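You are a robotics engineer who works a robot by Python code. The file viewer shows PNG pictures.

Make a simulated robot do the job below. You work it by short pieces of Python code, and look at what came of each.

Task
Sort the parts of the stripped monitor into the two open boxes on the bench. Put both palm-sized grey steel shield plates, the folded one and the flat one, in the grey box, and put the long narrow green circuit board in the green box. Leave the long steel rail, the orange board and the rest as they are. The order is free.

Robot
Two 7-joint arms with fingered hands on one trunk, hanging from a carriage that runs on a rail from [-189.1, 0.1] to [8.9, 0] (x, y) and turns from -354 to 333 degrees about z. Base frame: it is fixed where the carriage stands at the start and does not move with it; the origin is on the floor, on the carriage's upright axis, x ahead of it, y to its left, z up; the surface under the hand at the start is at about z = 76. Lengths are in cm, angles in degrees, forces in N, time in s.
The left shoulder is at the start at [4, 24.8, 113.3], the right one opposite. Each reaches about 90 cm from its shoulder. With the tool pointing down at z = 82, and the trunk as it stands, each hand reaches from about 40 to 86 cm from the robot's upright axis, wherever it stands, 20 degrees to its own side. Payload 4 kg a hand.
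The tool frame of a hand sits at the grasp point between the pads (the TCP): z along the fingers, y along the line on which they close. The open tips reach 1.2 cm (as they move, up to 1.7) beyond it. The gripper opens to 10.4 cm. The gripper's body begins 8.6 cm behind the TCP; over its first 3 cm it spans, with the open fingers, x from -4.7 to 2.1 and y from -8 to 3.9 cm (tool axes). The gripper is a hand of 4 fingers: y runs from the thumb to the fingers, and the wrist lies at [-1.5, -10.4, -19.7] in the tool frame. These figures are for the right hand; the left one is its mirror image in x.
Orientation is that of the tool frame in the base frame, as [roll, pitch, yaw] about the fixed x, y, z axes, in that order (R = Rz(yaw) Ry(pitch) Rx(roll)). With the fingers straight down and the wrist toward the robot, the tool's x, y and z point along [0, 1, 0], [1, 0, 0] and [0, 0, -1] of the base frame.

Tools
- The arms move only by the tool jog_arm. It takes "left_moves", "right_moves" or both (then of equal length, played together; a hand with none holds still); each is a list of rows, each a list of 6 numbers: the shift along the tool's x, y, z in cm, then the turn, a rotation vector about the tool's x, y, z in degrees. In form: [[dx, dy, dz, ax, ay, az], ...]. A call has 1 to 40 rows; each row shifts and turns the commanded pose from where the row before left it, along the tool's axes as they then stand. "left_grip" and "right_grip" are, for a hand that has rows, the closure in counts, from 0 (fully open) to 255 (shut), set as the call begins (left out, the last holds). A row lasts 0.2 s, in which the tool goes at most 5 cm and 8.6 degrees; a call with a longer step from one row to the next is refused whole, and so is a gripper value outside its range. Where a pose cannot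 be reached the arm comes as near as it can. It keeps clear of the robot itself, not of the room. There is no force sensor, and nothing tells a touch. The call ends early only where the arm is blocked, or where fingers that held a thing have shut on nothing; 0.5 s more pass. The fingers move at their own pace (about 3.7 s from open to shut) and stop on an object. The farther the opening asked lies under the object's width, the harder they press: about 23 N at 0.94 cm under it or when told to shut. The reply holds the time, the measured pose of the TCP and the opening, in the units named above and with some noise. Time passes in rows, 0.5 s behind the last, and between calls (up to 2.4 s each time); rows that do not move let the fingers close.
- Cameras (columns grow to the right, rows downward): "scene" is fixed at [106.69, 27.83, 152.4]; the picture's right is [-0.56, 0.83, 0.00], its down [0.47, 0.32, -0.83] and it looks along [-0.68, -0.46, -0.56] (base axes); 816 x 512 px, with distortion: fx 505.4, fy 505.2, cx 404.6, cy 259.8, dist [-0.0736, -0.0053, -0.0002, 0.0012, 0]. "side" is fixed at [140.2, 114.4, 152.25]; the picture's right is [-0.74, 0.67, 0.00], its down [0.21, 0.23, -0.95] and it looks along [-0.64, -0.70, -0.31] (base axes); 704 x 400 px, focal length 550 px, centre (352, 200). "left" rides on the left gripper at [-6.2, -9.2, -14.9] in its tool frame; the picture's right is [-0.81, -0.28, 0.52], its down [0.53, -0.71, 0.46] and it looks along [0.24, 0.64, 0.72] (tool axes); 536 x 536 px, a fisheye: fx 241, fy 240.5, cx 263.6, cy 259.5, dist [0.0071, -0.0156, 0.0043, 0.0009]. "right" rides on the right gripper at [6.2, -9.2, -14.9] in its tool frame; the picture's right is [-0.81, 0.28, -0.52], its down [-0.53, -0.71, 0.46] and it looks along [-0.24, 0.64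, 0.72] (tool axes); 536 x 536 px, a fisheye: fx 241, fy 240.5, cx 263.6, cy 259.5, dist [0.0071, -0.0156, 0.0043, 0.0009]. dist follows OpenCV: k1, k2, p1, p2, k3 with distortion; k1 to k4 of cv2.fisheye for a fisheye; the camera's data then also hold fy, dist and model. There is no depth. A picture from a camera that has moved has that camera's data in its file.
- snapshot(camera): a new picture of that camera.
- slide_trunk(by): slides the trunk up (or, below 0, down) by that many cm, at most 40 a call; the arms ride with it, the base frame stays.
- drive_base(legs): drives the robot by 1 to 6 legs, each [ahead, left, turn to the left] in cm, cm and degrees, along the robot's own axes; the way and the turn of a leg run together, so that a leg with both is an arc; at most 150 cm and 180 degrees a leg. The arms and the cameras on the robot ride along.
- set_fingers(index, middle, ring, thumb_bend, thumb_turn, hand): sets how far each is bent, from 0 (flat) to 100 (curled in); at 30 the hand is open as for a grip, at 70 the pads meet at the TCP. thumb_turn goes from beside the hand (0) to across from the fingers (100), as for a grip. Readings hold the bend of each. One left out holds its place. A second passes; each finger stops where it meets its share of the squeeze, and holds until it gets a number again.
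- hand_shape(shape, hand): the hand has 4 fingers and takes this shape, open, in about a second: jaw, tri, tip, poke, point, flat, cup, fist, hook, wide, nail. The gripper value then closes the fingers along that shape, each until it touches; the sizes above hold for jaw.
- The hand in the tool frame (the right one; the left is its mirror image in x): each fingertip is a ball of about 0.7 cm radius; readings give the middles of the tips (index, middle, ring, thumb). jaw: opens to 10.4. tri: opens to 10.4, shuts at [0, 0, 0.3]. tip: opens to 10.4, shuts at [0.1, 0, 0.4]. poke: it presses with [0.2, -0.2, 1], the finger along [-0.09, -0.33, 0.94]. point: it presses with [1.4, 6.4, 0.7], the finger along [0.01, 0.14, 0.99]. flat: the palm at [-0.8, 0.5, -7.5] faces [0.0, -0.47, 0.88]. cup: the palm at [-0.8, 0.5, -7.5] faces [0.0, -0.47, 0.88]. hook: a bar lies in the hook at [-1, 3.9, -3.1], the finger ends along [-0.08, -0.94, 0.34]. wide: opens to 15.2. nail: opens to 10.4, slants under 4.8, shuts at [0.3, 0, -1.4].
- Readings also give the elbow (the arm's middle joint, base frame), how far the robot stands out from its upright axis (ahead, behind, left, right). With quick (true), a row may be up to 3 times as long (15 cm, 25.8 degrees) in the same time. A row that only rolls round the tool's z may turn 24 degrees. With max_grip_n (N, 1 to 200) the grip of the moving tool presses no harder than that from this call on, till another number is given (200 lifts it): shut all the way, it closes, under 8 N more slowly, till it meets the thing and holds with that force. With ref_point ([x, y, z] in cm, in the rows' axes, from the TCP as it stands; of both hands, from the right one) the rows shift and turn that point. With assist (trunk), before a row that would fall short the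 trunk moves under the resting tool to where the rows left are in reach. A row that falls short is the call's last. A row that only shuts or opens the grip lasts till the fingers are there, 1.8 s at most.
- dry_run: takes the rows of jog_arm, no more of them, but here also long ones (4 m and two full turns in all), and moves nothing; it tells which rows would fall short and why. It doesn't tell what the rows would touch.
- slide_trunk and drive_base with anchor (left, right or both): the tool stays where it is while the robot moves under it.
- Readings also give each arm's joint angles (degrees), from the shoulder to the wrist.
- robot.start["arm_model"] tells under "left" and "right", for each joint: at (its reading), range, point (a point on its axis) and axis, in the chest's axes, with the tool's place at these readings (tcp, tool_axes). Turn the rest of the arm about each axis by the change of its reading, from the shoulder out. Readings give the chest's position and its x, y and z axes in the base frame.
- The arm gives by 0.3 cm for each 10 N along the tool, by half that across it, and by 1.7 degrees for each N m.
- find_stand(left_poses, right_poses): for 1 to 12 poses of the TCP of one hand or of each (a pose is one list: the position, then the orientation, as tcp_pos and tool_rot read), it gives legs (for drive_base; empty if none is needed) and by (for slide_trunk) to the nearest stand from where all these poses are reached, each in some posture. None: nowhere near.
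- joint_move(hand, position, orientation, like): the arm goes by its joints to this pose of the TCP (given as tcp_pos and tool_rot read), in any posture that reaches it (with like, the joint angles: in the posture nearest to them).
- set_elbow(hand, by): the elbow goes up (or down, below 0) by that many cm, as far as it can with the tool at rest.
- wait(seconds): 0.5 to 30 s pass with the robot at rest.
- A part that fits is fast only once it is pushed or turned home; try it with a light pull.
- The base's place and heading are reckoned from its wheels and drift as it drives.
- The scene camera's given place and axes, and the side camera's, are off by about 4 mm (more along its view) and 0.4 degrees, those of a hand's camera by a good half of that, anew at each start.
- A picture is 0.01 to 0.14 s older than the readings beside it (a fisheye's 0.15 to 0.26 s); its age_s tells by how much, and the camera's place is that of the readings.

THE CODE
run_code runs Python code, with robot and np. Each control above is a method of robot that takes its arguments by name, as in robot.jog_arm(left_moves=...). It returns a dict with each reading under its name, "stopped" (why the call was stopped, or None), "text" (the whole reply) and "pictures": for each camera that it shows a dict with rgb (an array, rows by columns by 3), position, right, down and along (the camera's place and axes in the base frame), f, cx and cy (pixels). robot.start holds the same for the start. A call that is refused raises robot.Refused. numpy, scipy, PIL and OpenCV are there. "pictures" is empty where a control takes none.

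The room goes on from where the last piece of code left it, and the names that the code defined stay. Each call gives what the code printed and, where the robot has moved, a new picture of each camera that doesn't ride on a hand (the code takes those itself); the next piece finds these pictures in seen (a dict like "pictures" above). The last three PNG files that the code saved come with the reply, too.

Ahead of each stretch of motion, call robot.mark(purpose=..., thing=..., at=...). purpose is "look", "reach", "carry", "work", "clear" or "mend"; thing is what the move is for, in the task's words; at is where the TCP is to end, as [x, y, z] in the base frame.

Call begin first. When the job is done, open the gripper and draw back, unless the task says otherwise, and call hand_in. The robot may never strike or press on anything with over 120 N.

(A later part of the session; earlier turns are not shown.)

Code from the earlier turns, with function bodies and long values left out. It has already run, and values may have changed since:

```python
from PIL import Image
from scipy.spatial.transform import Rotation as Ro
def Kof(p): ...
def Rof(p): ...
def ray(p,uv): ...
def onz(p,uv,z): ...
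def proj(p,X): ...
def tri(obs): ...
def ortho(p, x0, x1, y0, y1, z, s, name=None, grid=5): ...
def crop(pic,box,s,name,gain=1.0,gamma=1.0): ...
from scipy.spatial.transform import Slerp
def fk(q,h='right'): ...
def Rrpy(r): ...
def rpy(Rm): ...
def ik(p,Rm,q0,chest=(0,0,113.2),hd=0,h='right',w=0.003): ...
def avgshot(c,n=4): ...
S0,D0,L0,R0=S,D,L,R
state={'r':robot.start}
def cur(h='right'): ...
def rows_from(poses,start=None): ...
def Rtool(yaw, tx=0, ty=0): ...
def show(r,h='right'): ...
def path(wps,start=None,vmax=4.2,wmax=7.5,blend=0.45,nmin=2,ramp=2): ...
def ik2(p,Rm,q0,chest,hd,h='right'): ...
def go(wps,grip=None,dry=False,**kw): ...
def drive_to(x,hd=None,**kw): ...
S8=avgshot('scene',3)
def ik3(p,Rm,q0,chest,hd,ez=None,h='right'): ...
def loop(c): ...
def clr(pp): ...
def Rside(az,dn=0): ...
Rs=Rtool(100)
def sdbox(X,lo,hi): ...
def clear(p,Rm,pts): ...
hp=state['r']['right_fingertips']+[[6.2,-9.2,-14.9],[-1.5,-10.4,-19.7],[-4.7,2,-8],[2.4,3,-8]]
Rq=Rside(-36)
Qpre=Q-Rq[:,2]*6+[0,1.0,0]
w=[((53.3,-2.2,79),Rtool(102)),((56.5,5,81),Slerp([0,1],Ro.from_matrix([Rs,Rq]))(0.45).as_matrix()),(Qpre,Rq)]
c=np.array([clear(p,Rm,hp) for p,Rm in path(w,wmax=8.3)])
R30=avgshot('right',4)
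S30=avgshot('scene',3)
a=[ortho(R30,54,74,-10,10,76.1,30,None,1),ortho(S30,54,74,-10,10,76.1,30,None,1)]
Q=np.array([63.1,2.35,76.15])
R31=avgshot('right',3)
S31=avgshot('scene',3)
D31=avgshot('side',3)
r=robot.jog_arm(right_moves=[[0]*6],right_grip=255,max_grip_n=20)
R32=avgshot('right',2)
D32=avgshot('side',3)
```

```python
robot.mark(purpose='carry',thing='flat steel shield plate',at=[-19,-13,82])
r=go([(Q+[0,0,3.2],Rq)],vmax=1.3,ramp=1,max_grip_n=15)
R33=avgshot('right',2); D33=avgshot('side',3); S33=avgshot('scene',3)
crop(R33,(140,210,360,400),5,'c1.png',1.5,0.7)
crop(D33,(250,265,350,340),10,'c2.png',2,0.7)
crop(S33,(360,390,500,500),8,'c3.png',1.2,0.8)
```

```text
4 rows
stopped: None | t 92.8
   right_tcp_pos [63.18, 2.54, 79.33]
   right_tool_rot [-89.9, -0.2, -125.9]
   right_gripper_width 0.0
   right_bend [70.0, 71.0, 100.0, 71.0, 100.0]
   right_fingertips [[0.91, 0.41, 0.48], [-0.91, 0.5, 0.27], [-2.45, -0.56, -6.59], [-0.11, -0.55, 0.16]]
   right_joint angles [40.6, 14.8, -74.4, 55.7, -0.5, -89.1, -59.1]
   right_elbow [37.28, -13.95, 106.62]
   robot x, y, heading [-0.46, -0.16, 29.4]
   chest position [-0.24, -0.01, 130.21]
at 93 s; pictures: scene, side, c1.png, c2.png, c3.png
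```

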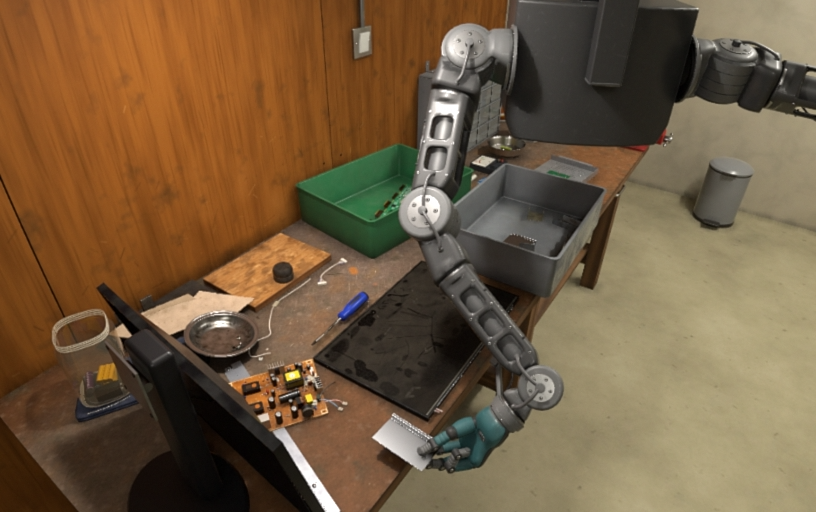

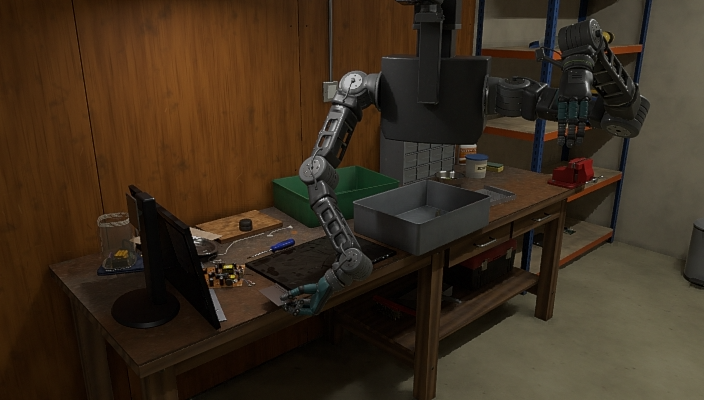

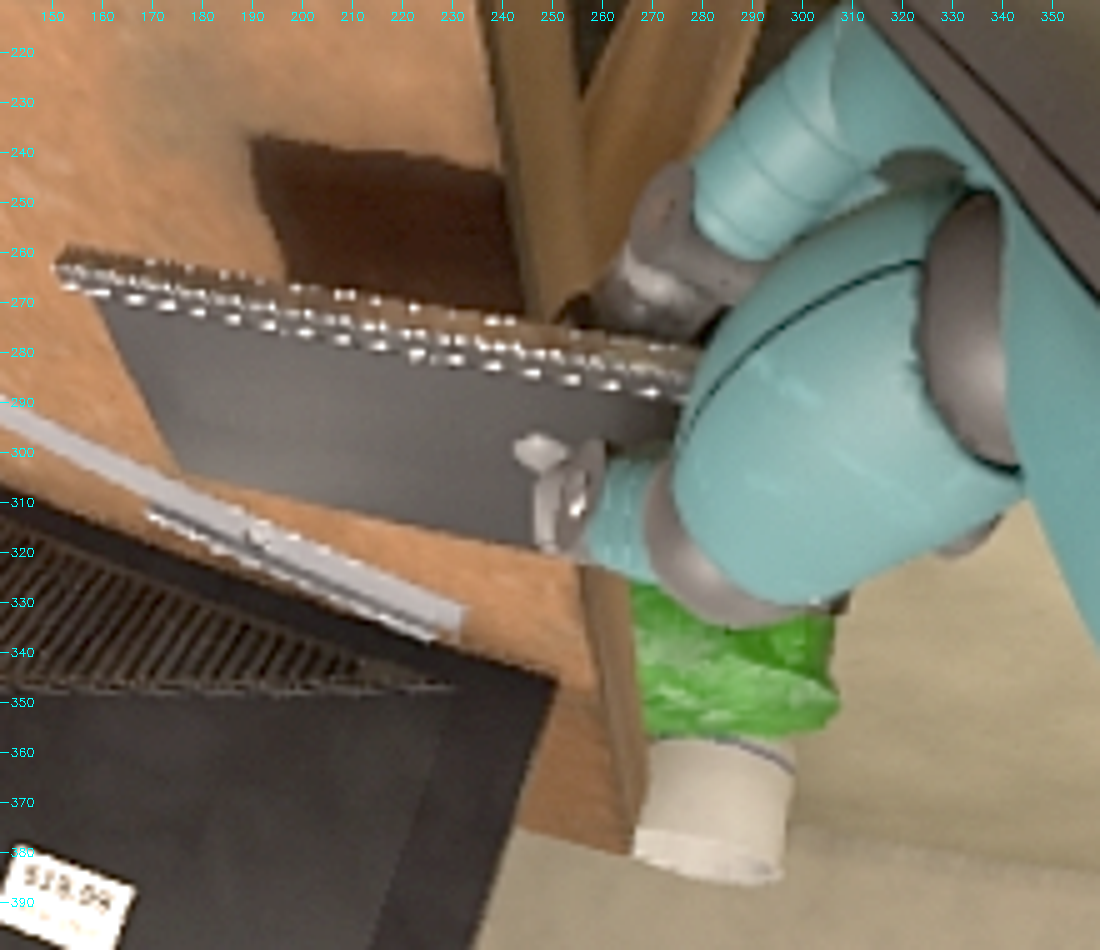

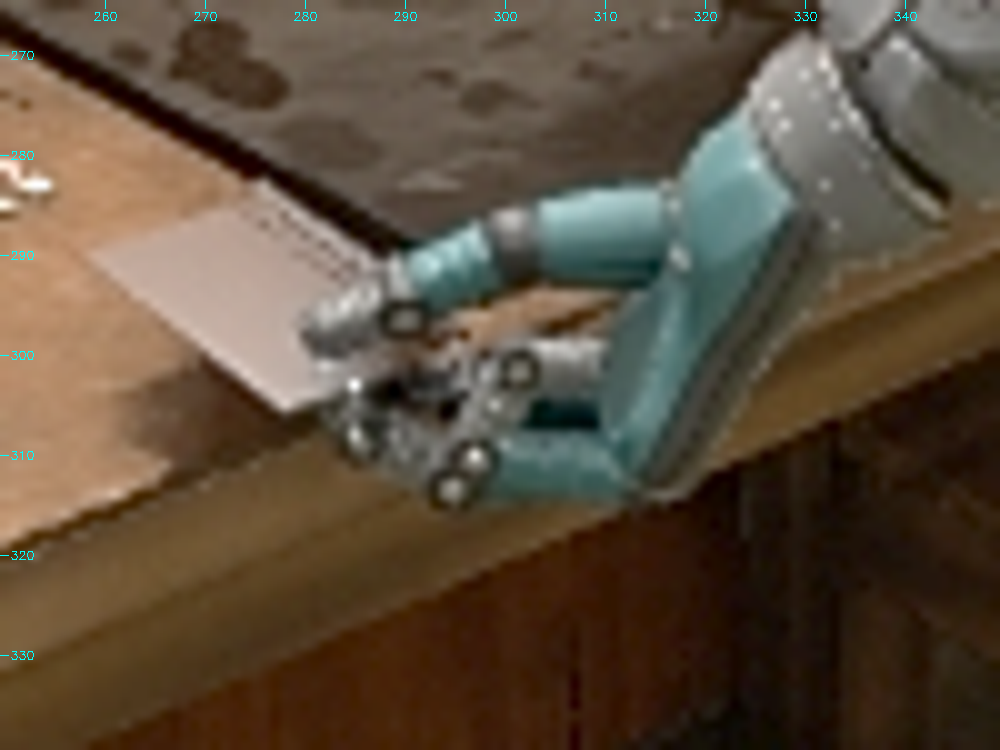

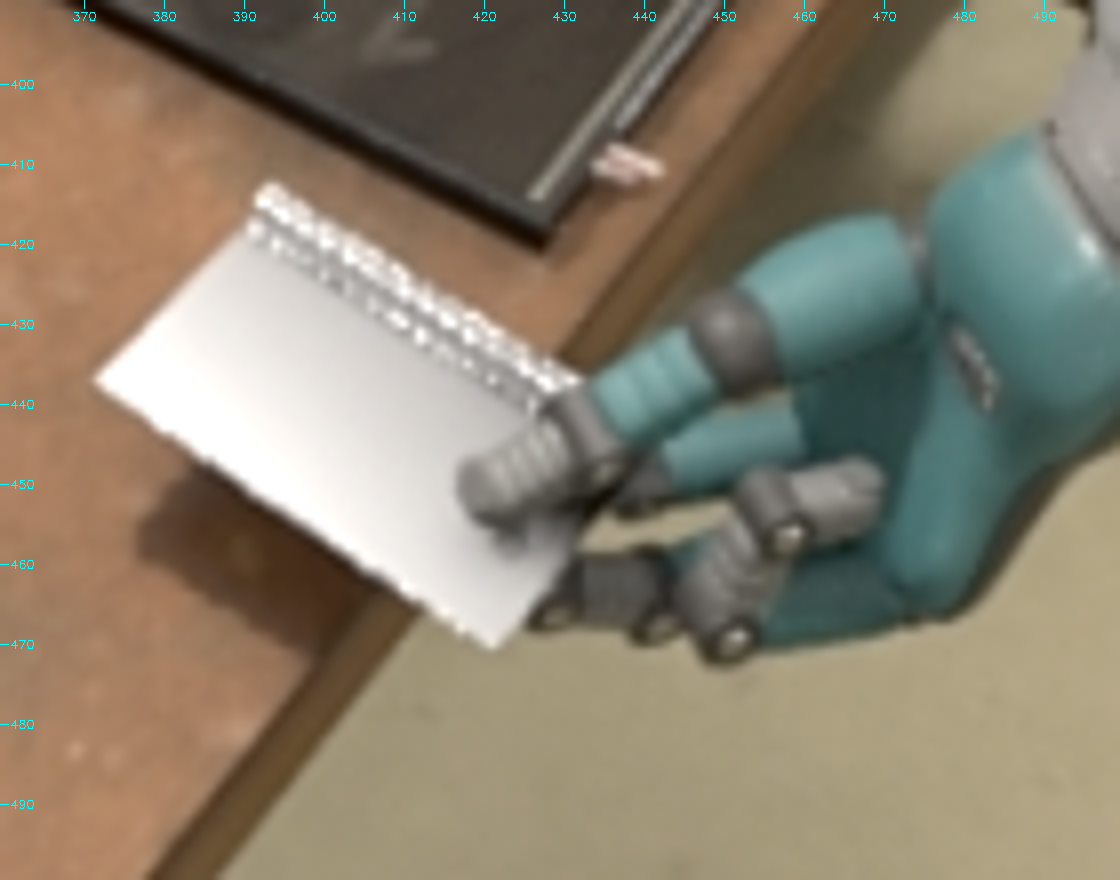

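```python
plate_t=(np.array([[59.9,4.1,76.05],[66.2,4.1,76.05],[66.2,-6.25,76.05],[59.9,-6.25,76.05]])-[63.08,2.4,76.04])@Rq
Rfin=Ro.from_euler('z',90,degrees=True).as_matrix()@Ro.from_euler('y',75,degrees=True).as_matrix()@Rq
E=np.array([-16.5,-19.0,79.8]); print(plate_t@Rfin.T+E)
hp=list(plate_t)+[[6.2,-9.2,-14.9],[-1.5,-10.4,-19.7],[-4.7,4,-8],[2.4,4,-8],[2.4,5,-4],[-4,5,-4]]
sl=Slerp([0,1],Ro.from_matrix([Rq,Rfin]))
w=[((62.5,1.0,88),sl(0.12).as_matrix()),((55.5,-19,95.5),Rfin)]
c=np.array([clear(p,Rm,hp) for p,Rm in path(w,wmax=7)]); print(c.min(1))
assert c.min()>1.5
robot.mark(purpose='carry',thing='flat steel shield plate',at=E.tolist())
r=go(w,wmax=7)
R34=avgshot('right',2)
crop(R34,(140,210,360,400),5,'c1.png',1.5,0.7)
```

```text
[[-18.2  -19.81  82.87]
 [-18.2  -18.18  76.79]
 [ -7.85 -18.18  76.79]
 [ -7.85 -19.81  82.87]]
[ 2.39  2.98  4.5   5.59  6.52  6.35  6.95  7.74  8.57  9.38 10.27 11.21
 12.21 12.6  13.06 13.59 14.19 14.64 14.85]
19 rows
stopped: None | t 96.9
   right_tcp_pos [55.36, -19.12, 95.47]
   right_tool_rot [-161.6, -35.1, -10.7]
   right_gripper_width 0.0
   right_bend [70.0, 71.0, 100.0, 71.0, 100.0]
   right_fingertips [[0.91, 0.41, 0.48], [-0.91, 0.5, 0.27], [-2.59, -0.39, -6.61], [-0.11, -0.55, 0.16]]
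   right_joint angles [49.7, 83.8, -82.8, 132.7, 31.8, -93.2, -165.3]
   right_elbow [35.67, -45.05, 126.2]
   robot x, y, heading [-0.46, -0.16, 29.4]
   chest position [-0.24, -0.02, 130.21]
at 97 s; pictures: scene, side, c1.png
```

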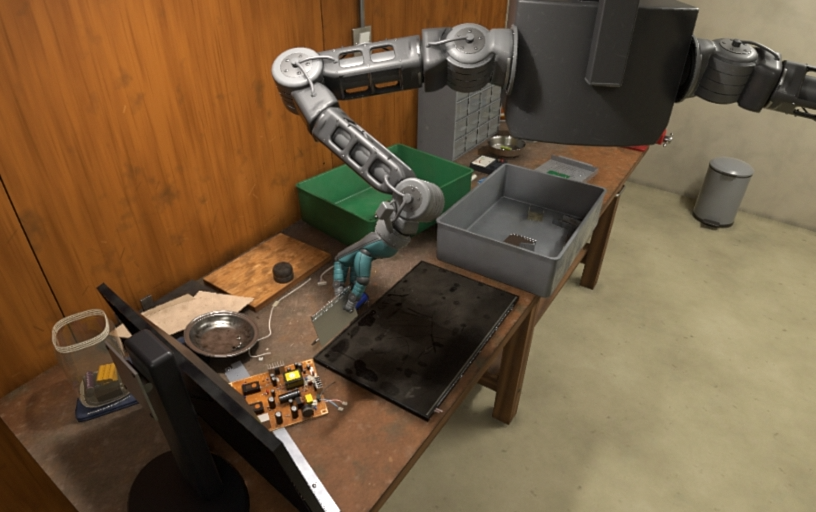

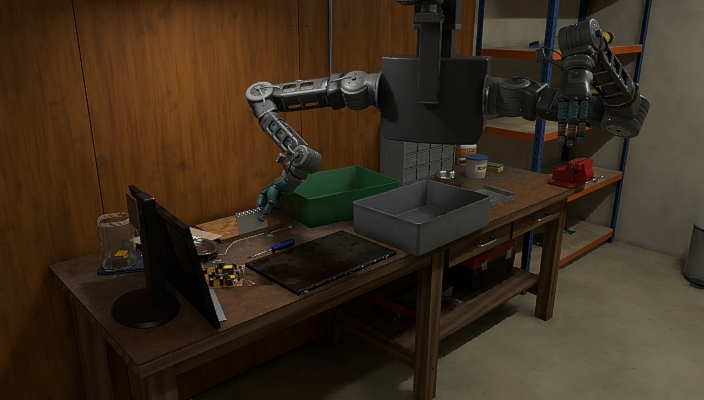

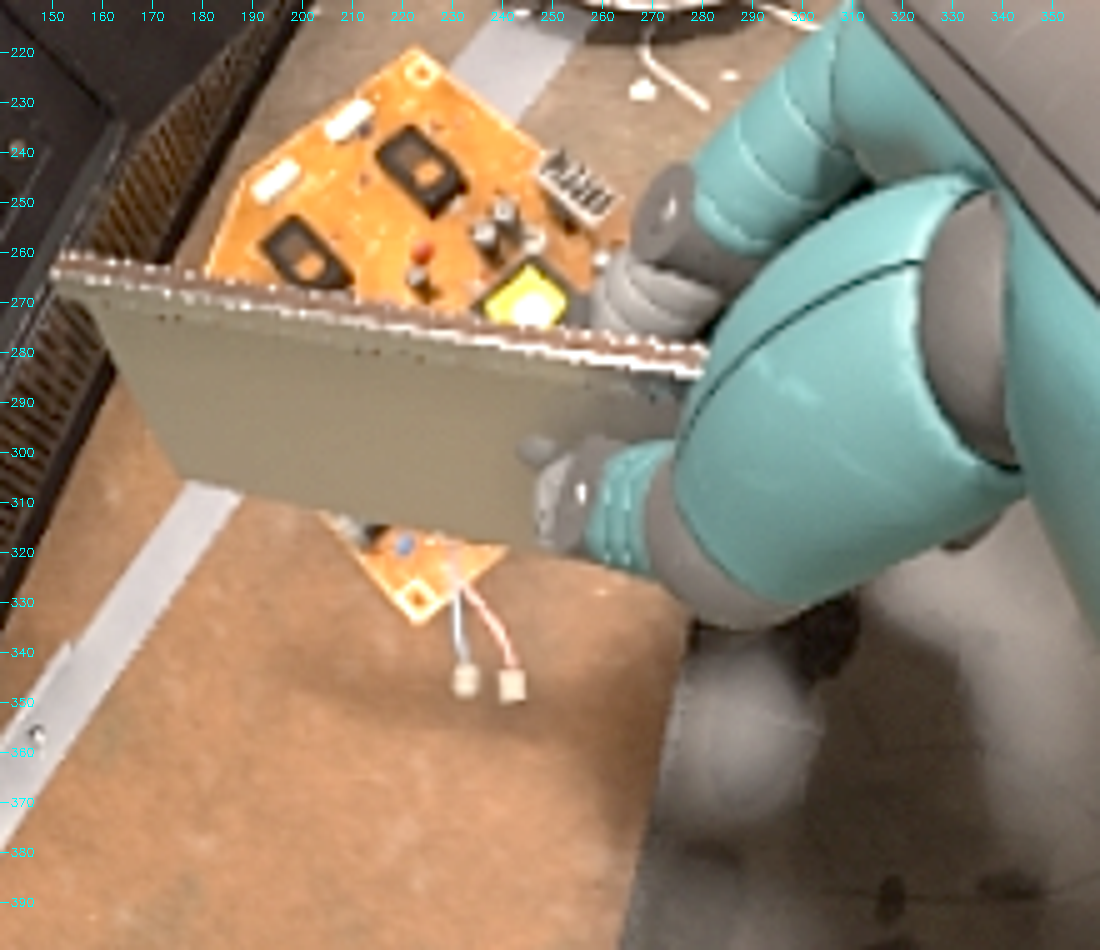

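```python
for dx in [0,-6,-12]:
    p=cur()[0]; e=np.array([p[0]+dx,-19,79.7])
    print(dx); go([(e+[0,0,4],Rfin),(e,Rfin),(e+[0,-2.3,0],Rfin),(e+[-dx,-2.3,18],Rfin)],dry=True,vmax=3)
    q,er,pp=ik3(e,Rfin,np.array(state['r']['right_joint angles']),(-0.24,0,130.2),29.4); print(q,er,pp[3])
```

```text
0
14 every row is in reach
right fingertips at the last pose, as now bent (base frame): [[56.4, -21.8, 97.8], [54.9, -21.6, 96.9], [49.5, -21.9, 101.6], [55.5, -20.7, 97.7]]
[  39.41   68.15  -90.38  110.96   19.65  -82.06 -156.59] 4.552018346111143e-06 [ 37.89 -40.27 118.66]
-6
15 every row is in reach
right fingertips at the last pose, as now bent (base frame): [[56.4, -21.7, 97.8], [54.9, -21.6, 96.8], [49.6, -21.9, 101.6], [55.6, -20.7, 97.7]]
[  35.91   68.82  -93.02  118.4    15.36  -87.1  -149.93] 5.70602458146162e-06 [ 37.08 -40.93 118.3 ]
-12
17 every row is in reach
right fingertips at the last pose, as now bent (base frame): [[56.4, -21.7, 97.8], [54.9, -21.6, 96.8], [49.5, -21.9, 101.6], [55.5, -20.7, 97.7]]
[  31.93   67.92  -96.    124.2    10.67  -92.61 -143.54] 7.359174295856118e-06 [ 36.31 -41.1  117.28]
at 97 s; pictures: scene, side
```

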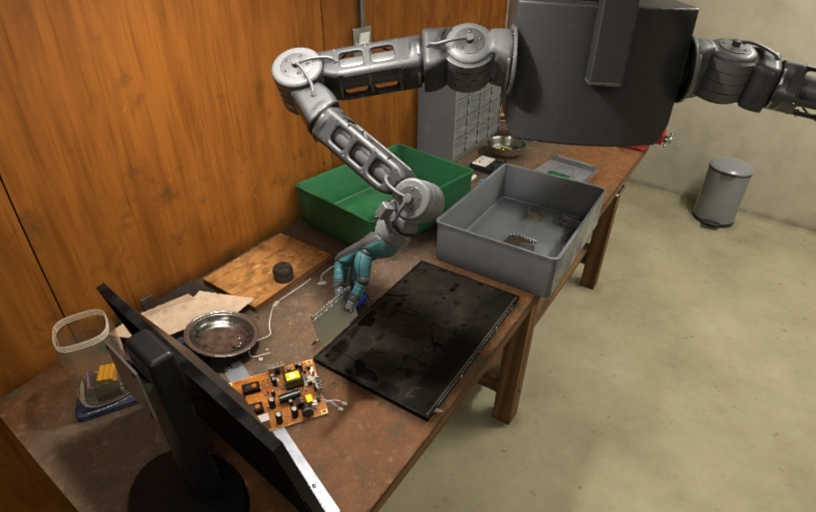

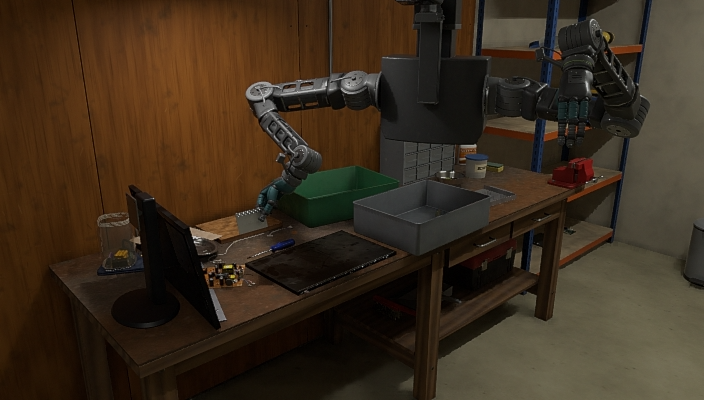

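```python
r=drive_to(-63)
R35=avgshot('right',3); S35=avgshot('scene',3); D35=avgshot('side',3)
crop(R35,(0,0,536,536),2,'c1.png',1.2,0.8)
ortho(R35,-36,14,-32,6,76.4,20,'o1.png',5)
crop(S35,(450,110,620,270),6,'c2.png',1.2,0.8)
```

```text
stopped: None | t 100.7
   right_tcp_pos [-7.19, -18.78, 95.42]
   right_tool_rot [-161.3, -35.1, -10.7]
   right_gripper_width 0.0
   right_bend [70.0, 71.0, 100.0, 71.0, 100.0]
   right_fingertips [[0.91, 0.41, 0.48], [-0.91, 0.5, 0.27], [-2.59, -0.39, -6.61], [-0.11, -0.55, 0.16]]
   right_joint angles [49.7, 83.7, -82.8, 132.5, 31.8, -93.2, -165.3]
   right_elbow [-26.59, -44.58, 125.93]
   robot x, y, heading [-62.95, -0.14, 29.8]
   chest position [-63.08, 0.11, 130.31]
at 101 s; pictures: scene, side, c1.png, o1.png, c2.png
```

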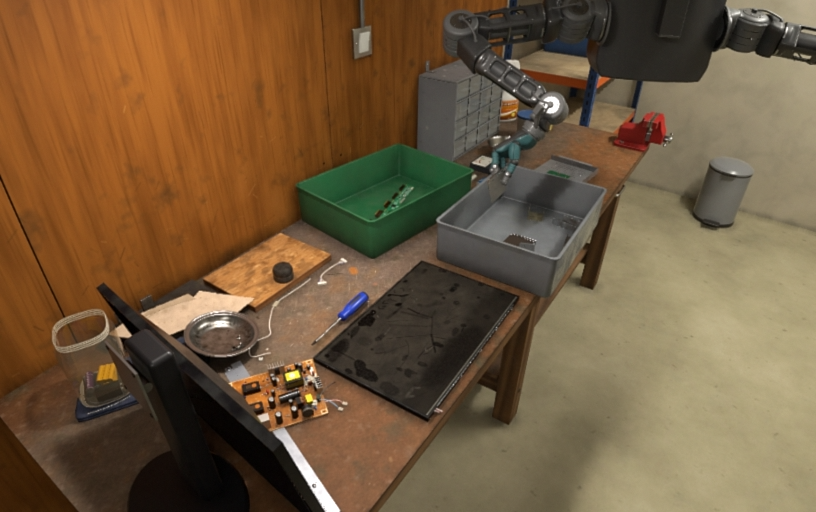

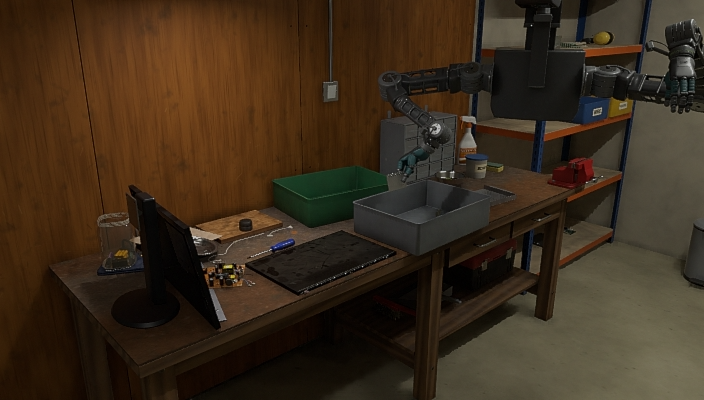

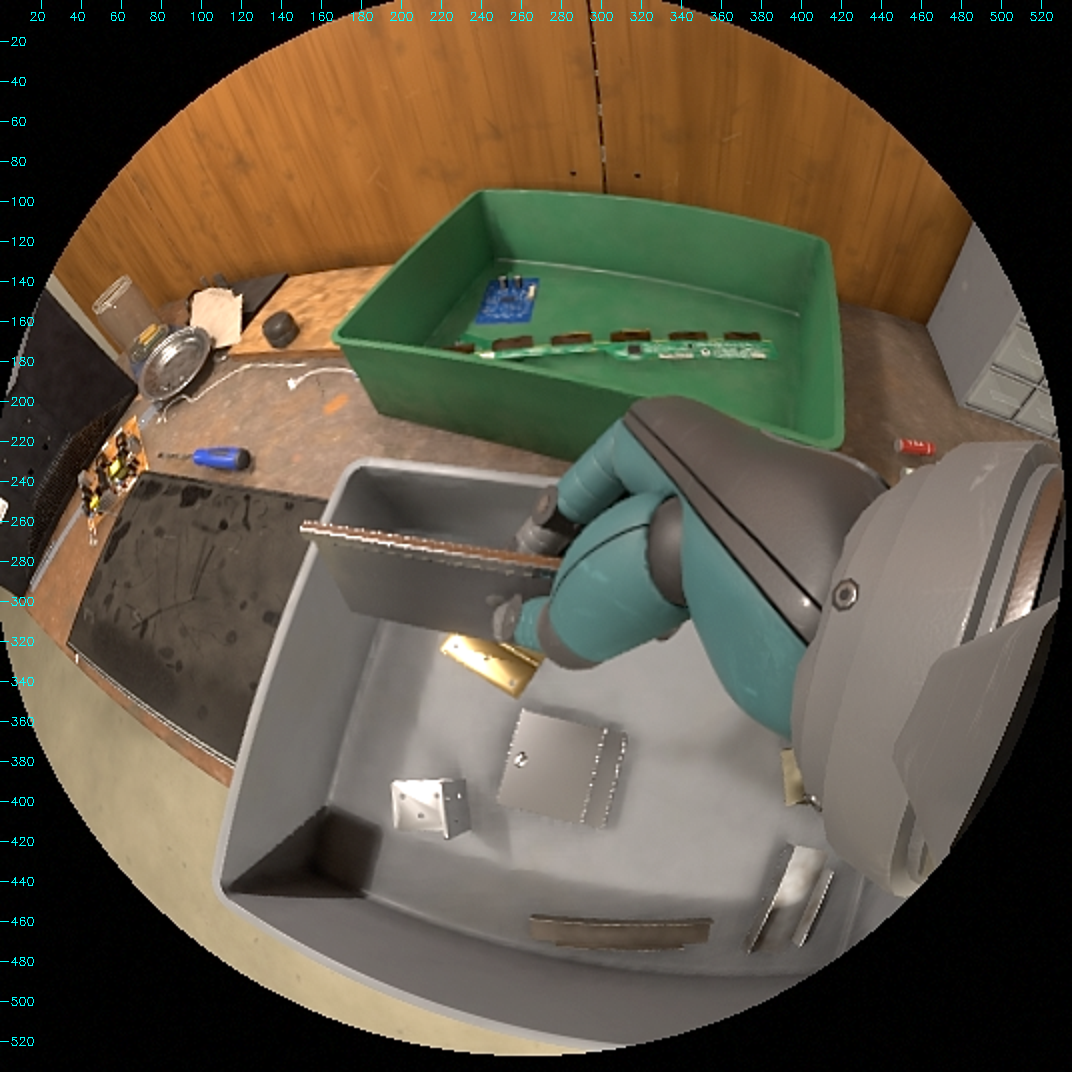

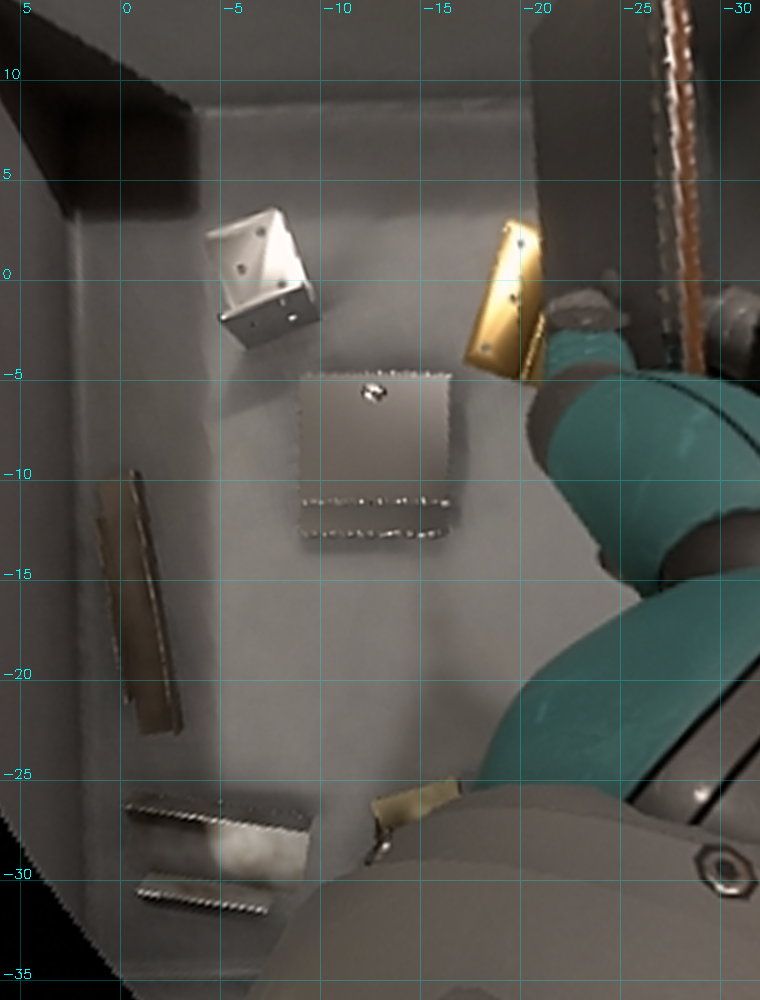

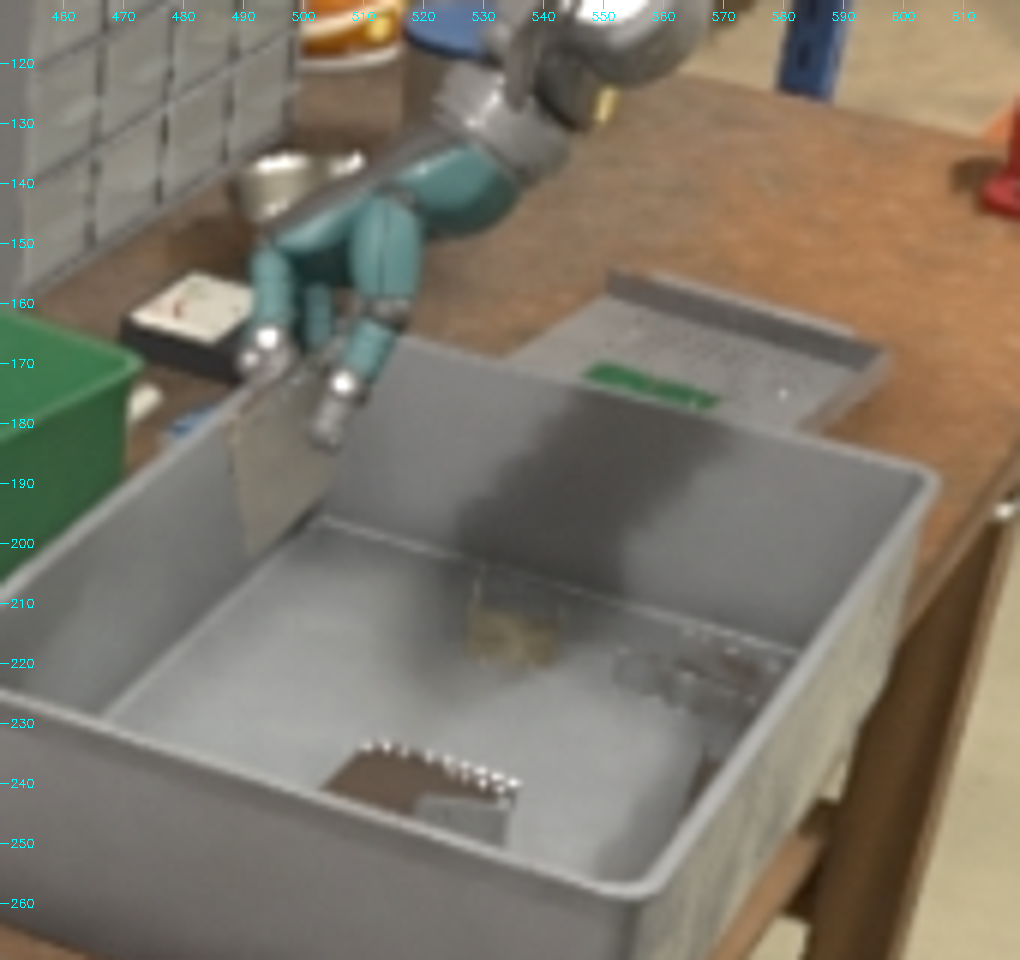

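```python
E=np.array([-16.5,-19.0,79.55])
robot.mark(purpose='carry',thing='flat steel shield plate',at=E.tolist())
r=go([(E+[0,0,4.5],Rfin),(E,Rfin)],vmax=3)
if r['stopped'] is None:
    robot.mark(purpose='clear',thing='flat steel shield plate',at=(E+[0,-1.6,0]).tolist())
    r=go([(E+[-0.5,-1.6,0.1],Rfin)],start=(E,Rfin),nmin=9,ramp=1,grip=95)
R36=avgshot('right',2); S36=avgshot('scene',3)
crop(R36,(0,0,536,536),2,'c1.png',1.2,0.8)
crop(S36,(450,130,620,290),6,'c2.png',1.2,0.8)
```

```text
9 rows
stopped: None | t 103.0
   right_tcp_pos [-16.66, -19.1, 79.67]
   right_tool_rot [-161.9, -34.8, -10.3]
   right_gripper_width 0.0
   right_bend [70.0, 71.0, 100.0, 71.0, 100.0]
   right_fingertips [[0.91, 0.41, 0.48], [-0.91, 0.5, 0.27], [-2.59, -0.39, -6.61], [-0.11, -0.55, 0.16]]
   right_joint angles [33.2, 68.7, -94.5, 121.4, 12.4, -89.8, -146.2]
   right_elbow [-26.17, -40.98, 117.95]
   robot x, y, heading [-62.99, -0.14, 29.8]
   chest position [-63.12, 0.1, 130.31]
9 rows
stopped: None | t 106.3
   right_tcp_pos [-16.97, -20.68, 79.7]
   right_tool_rot [-161.9, -34.8, -10.3]
   right_gripper_width 6.45
   right_bend [45.0, 45.0, 95.0, 46.0, 99.0]
   right_fingertips [[0.86, 4.01, 0.37], [-0.96, 3.97, 0.32], [-2.51, -0.72, -5.56], [0.03, -4.11, 0.32]]
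   right_joint angles [32.3, 71.3, -95.1, 122.7, 11.2, -88.3, -145.5]
   right_elbow [-26.46, -41.79, 118.85]
   robot x, y, heading [-62.99, -0.14, 29.8]
   chest position [-63.12, 0.1, 130.31]
at 106 s; pictures: scene, side, c1.png, c2.png
```

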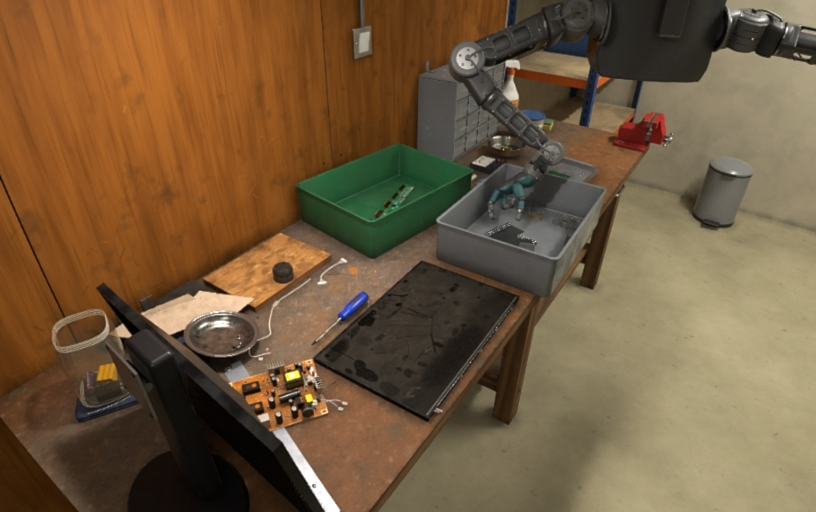

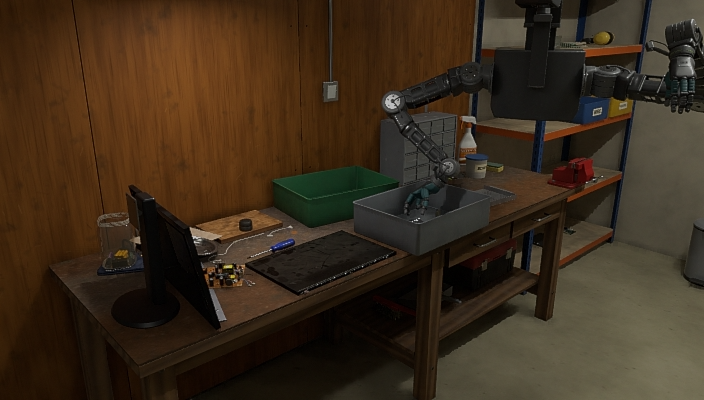

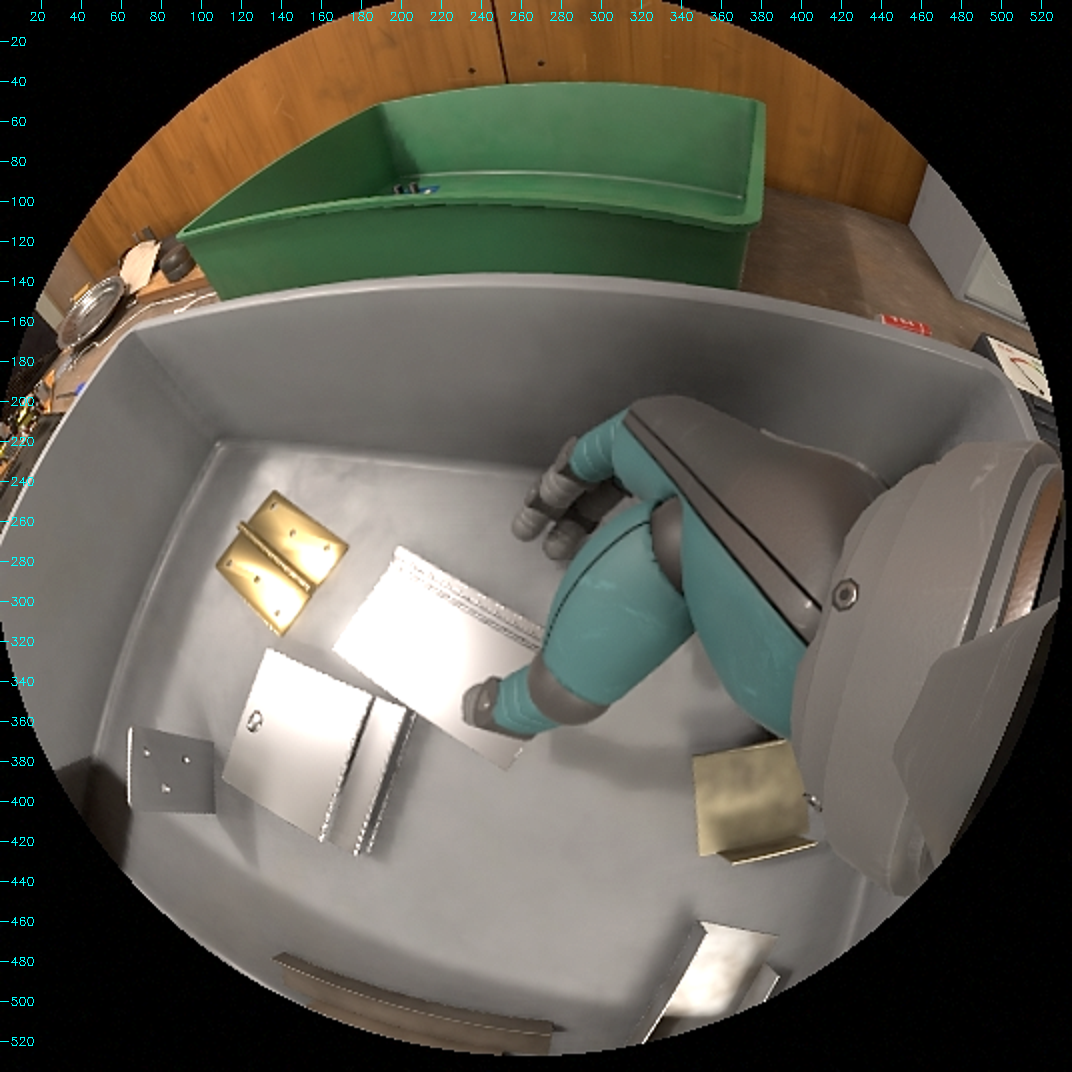

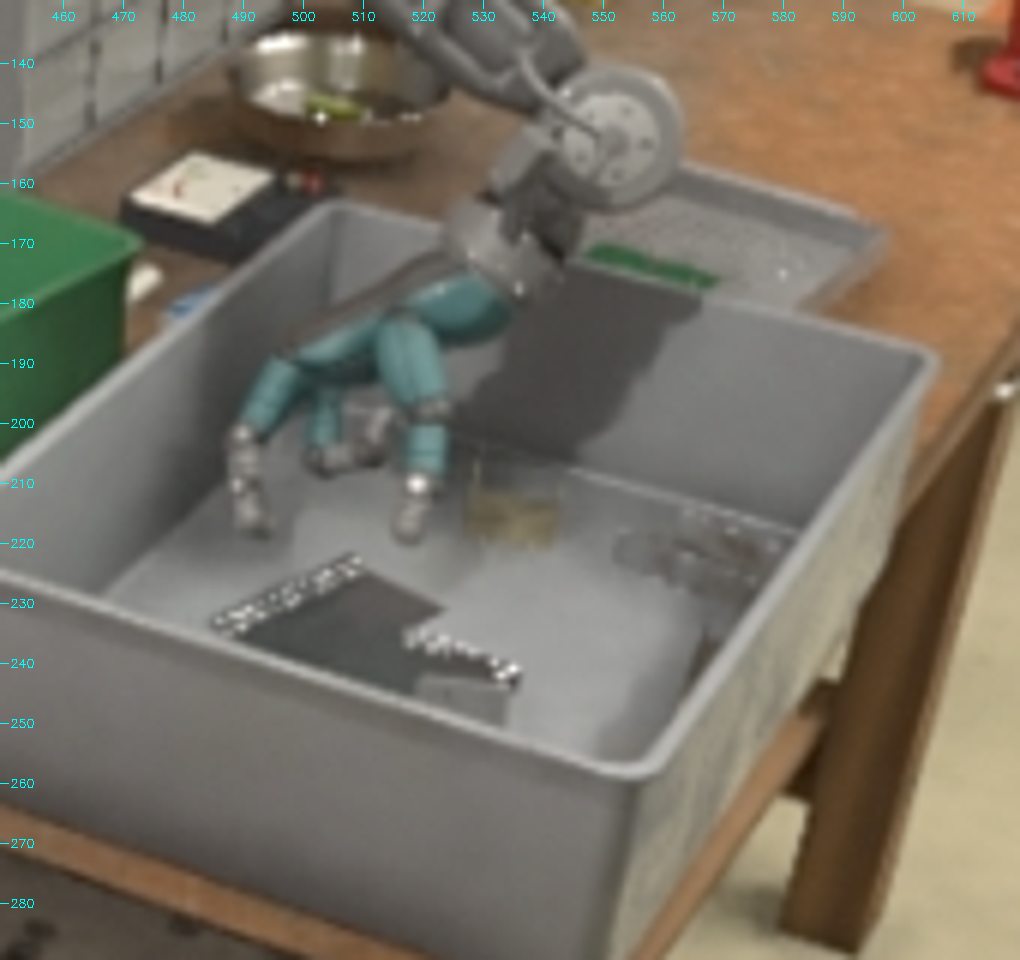

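```python
robot.mark(purpose='clear',thing='flat steel shield plate',at=[-4,-17,104])
Rend=Rfin@Ro.from_euler('y',-15,degrees=True).as_matrix()
w=[((-12.5,-18,89),Rfin),((-4,-17,104),Rend)]
t=robot.dry_run(right_moves=rows_from(path(w)))['text']; print(t)
if not t.startswith('every'):
    w=[((-12.5,-18,89),Rfin),((-5,-17,102),Rfin)]
r=go(w,grip=0)
R37=avgshot('right',3); S37=avgshot('scene',4); D37=avgshot('side',3)
crop(R37,(0,0,536,536),2,'c1.png',1.2,0.8)
d=np.abs(S37['rgb'].astype(int)-S0['rgb'].astype(int)).clip(0,85)*3
d2=np.abs(S37['rgb'].astype(int)-S8['rgb'].astype(int)).clip(0,85)*3
Image.fromarray(np.vstack([d,d2]).astype(np.uint8)).save('c2.png')
```

```text
right hand would fall short: row 7, 8, 9 (row 7: joint 3, 7 at its end (1 is at the shoulder); short by 1.4 cm and 1.0 degrees; another posture of the arm reaches the last pose; with assist the robot looks for a place from which the rows are in reach)
right fingertips at the last pose, as now bent (base frame): [[-3.0, -20.9, 102.9], [-4.7, -20.8, 102.4], [-8.2, -17.5, 108.4], [-3.8, -13.1, 104.8]]
9 rows
stopped: None | t 108.5
   right_tcp_pos [-4.99, -17.19, 101.9]
   right_tool_rot [-161.6, -34.5, -11.0]
   right_gripper_width 9.77
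   right_bend [31.0, 30.0, 95.0, 34.0, 97.0]
   right_fingertips [[0.76, 5.87, 0.37], [-0.89, 5.84, 0.37], [-2.51, -0.72, -5.56], [-0.01, -6.0, 0.05]]
   right_joint angles [53.4, 83.5, -73.1, 133.3, 41.3, -99.8, -172.2]
   right_elbow [-25.99, -44.38, 126.83]
   robot x, y, heading [-62.99, -0.14, 29.8]
   chest position [-63.11, 0.1, 130.31]
at 113 s; pictures: scene, side, c1.png, c2.png
```

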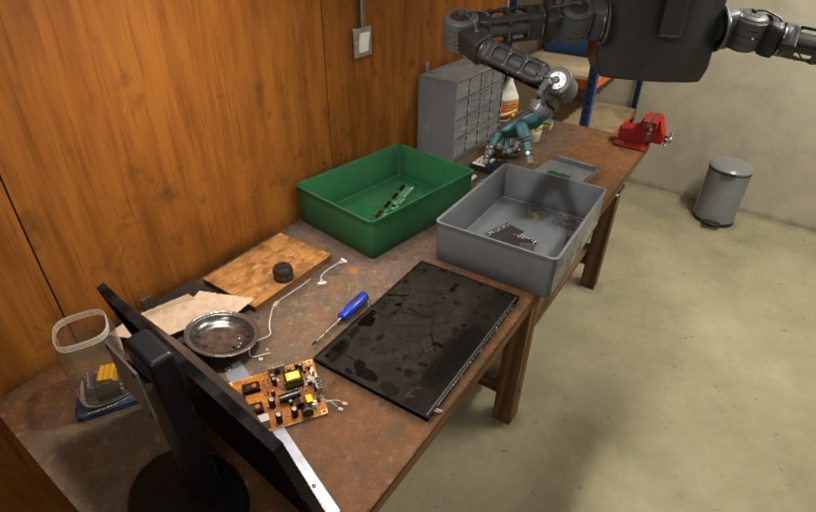

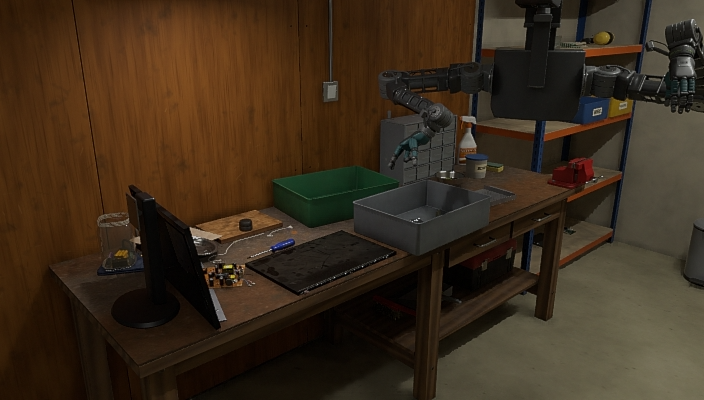

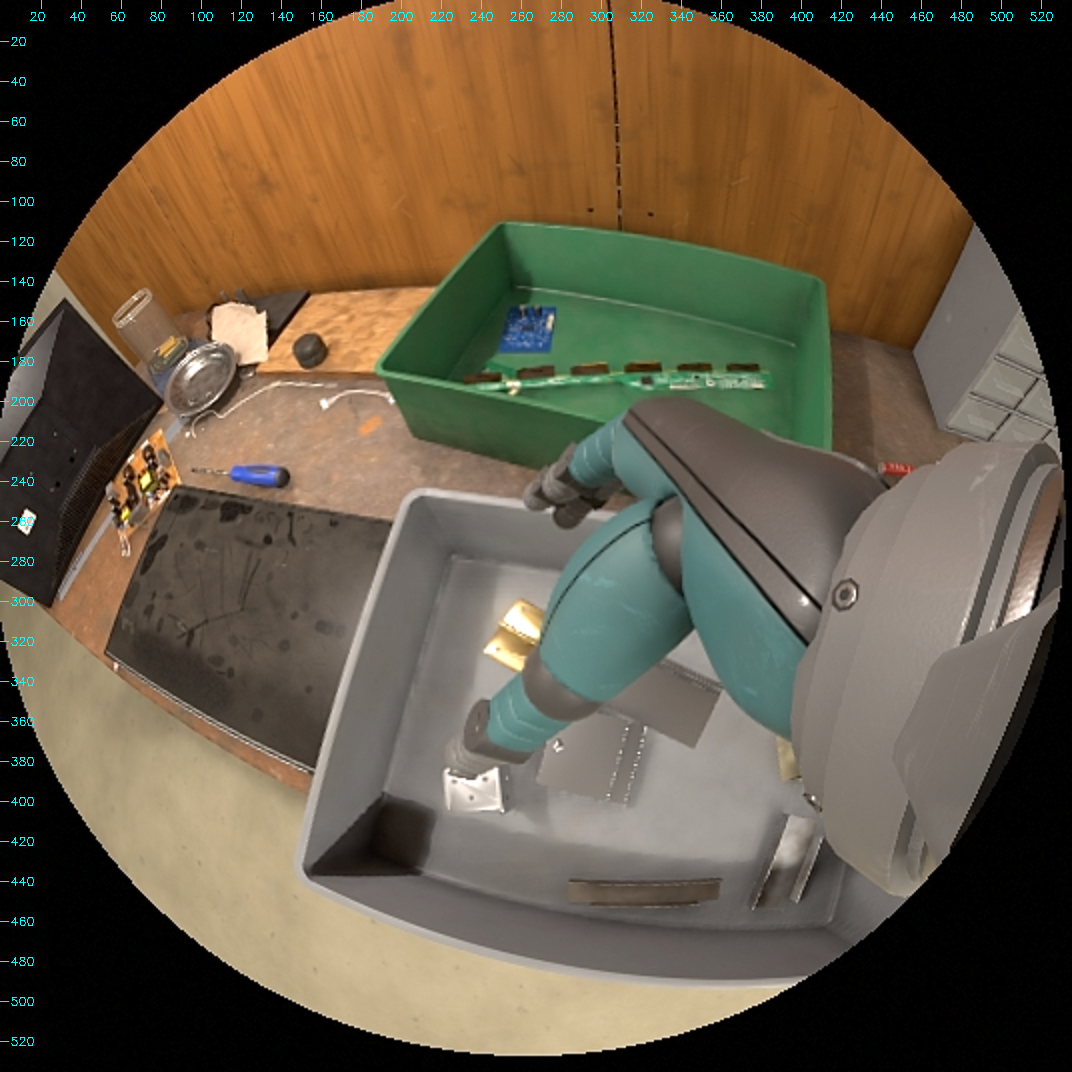

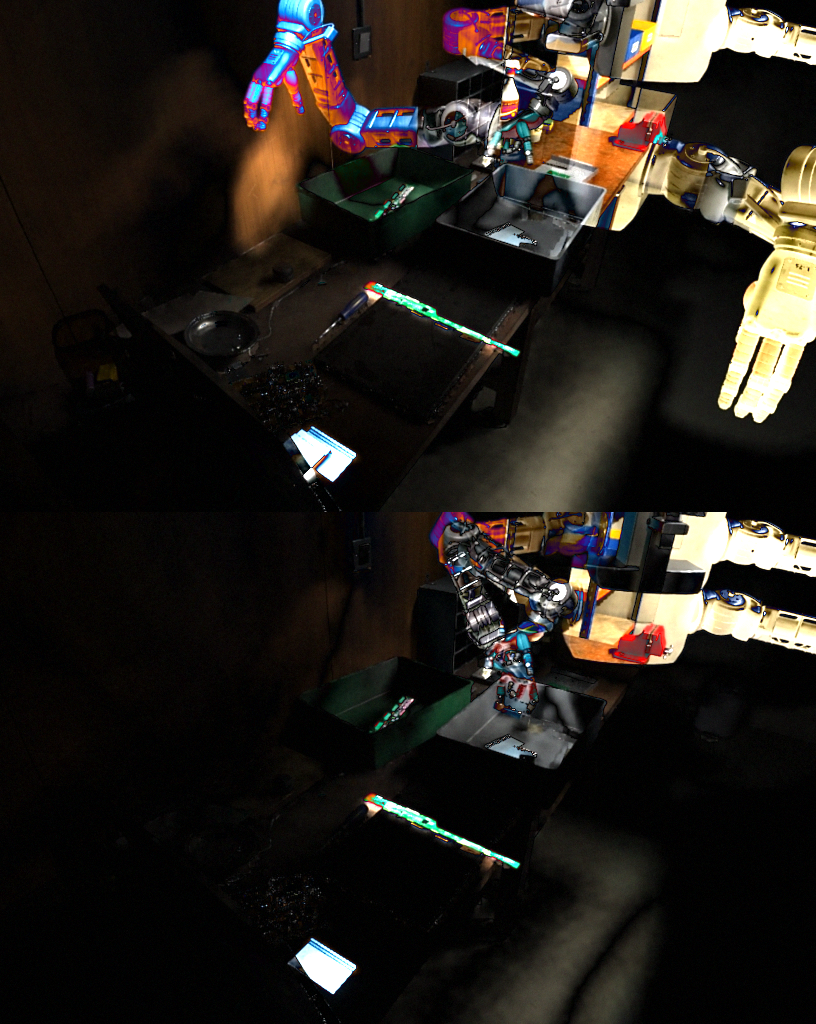

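Request:
hand_in()

```text
Handed in.
```

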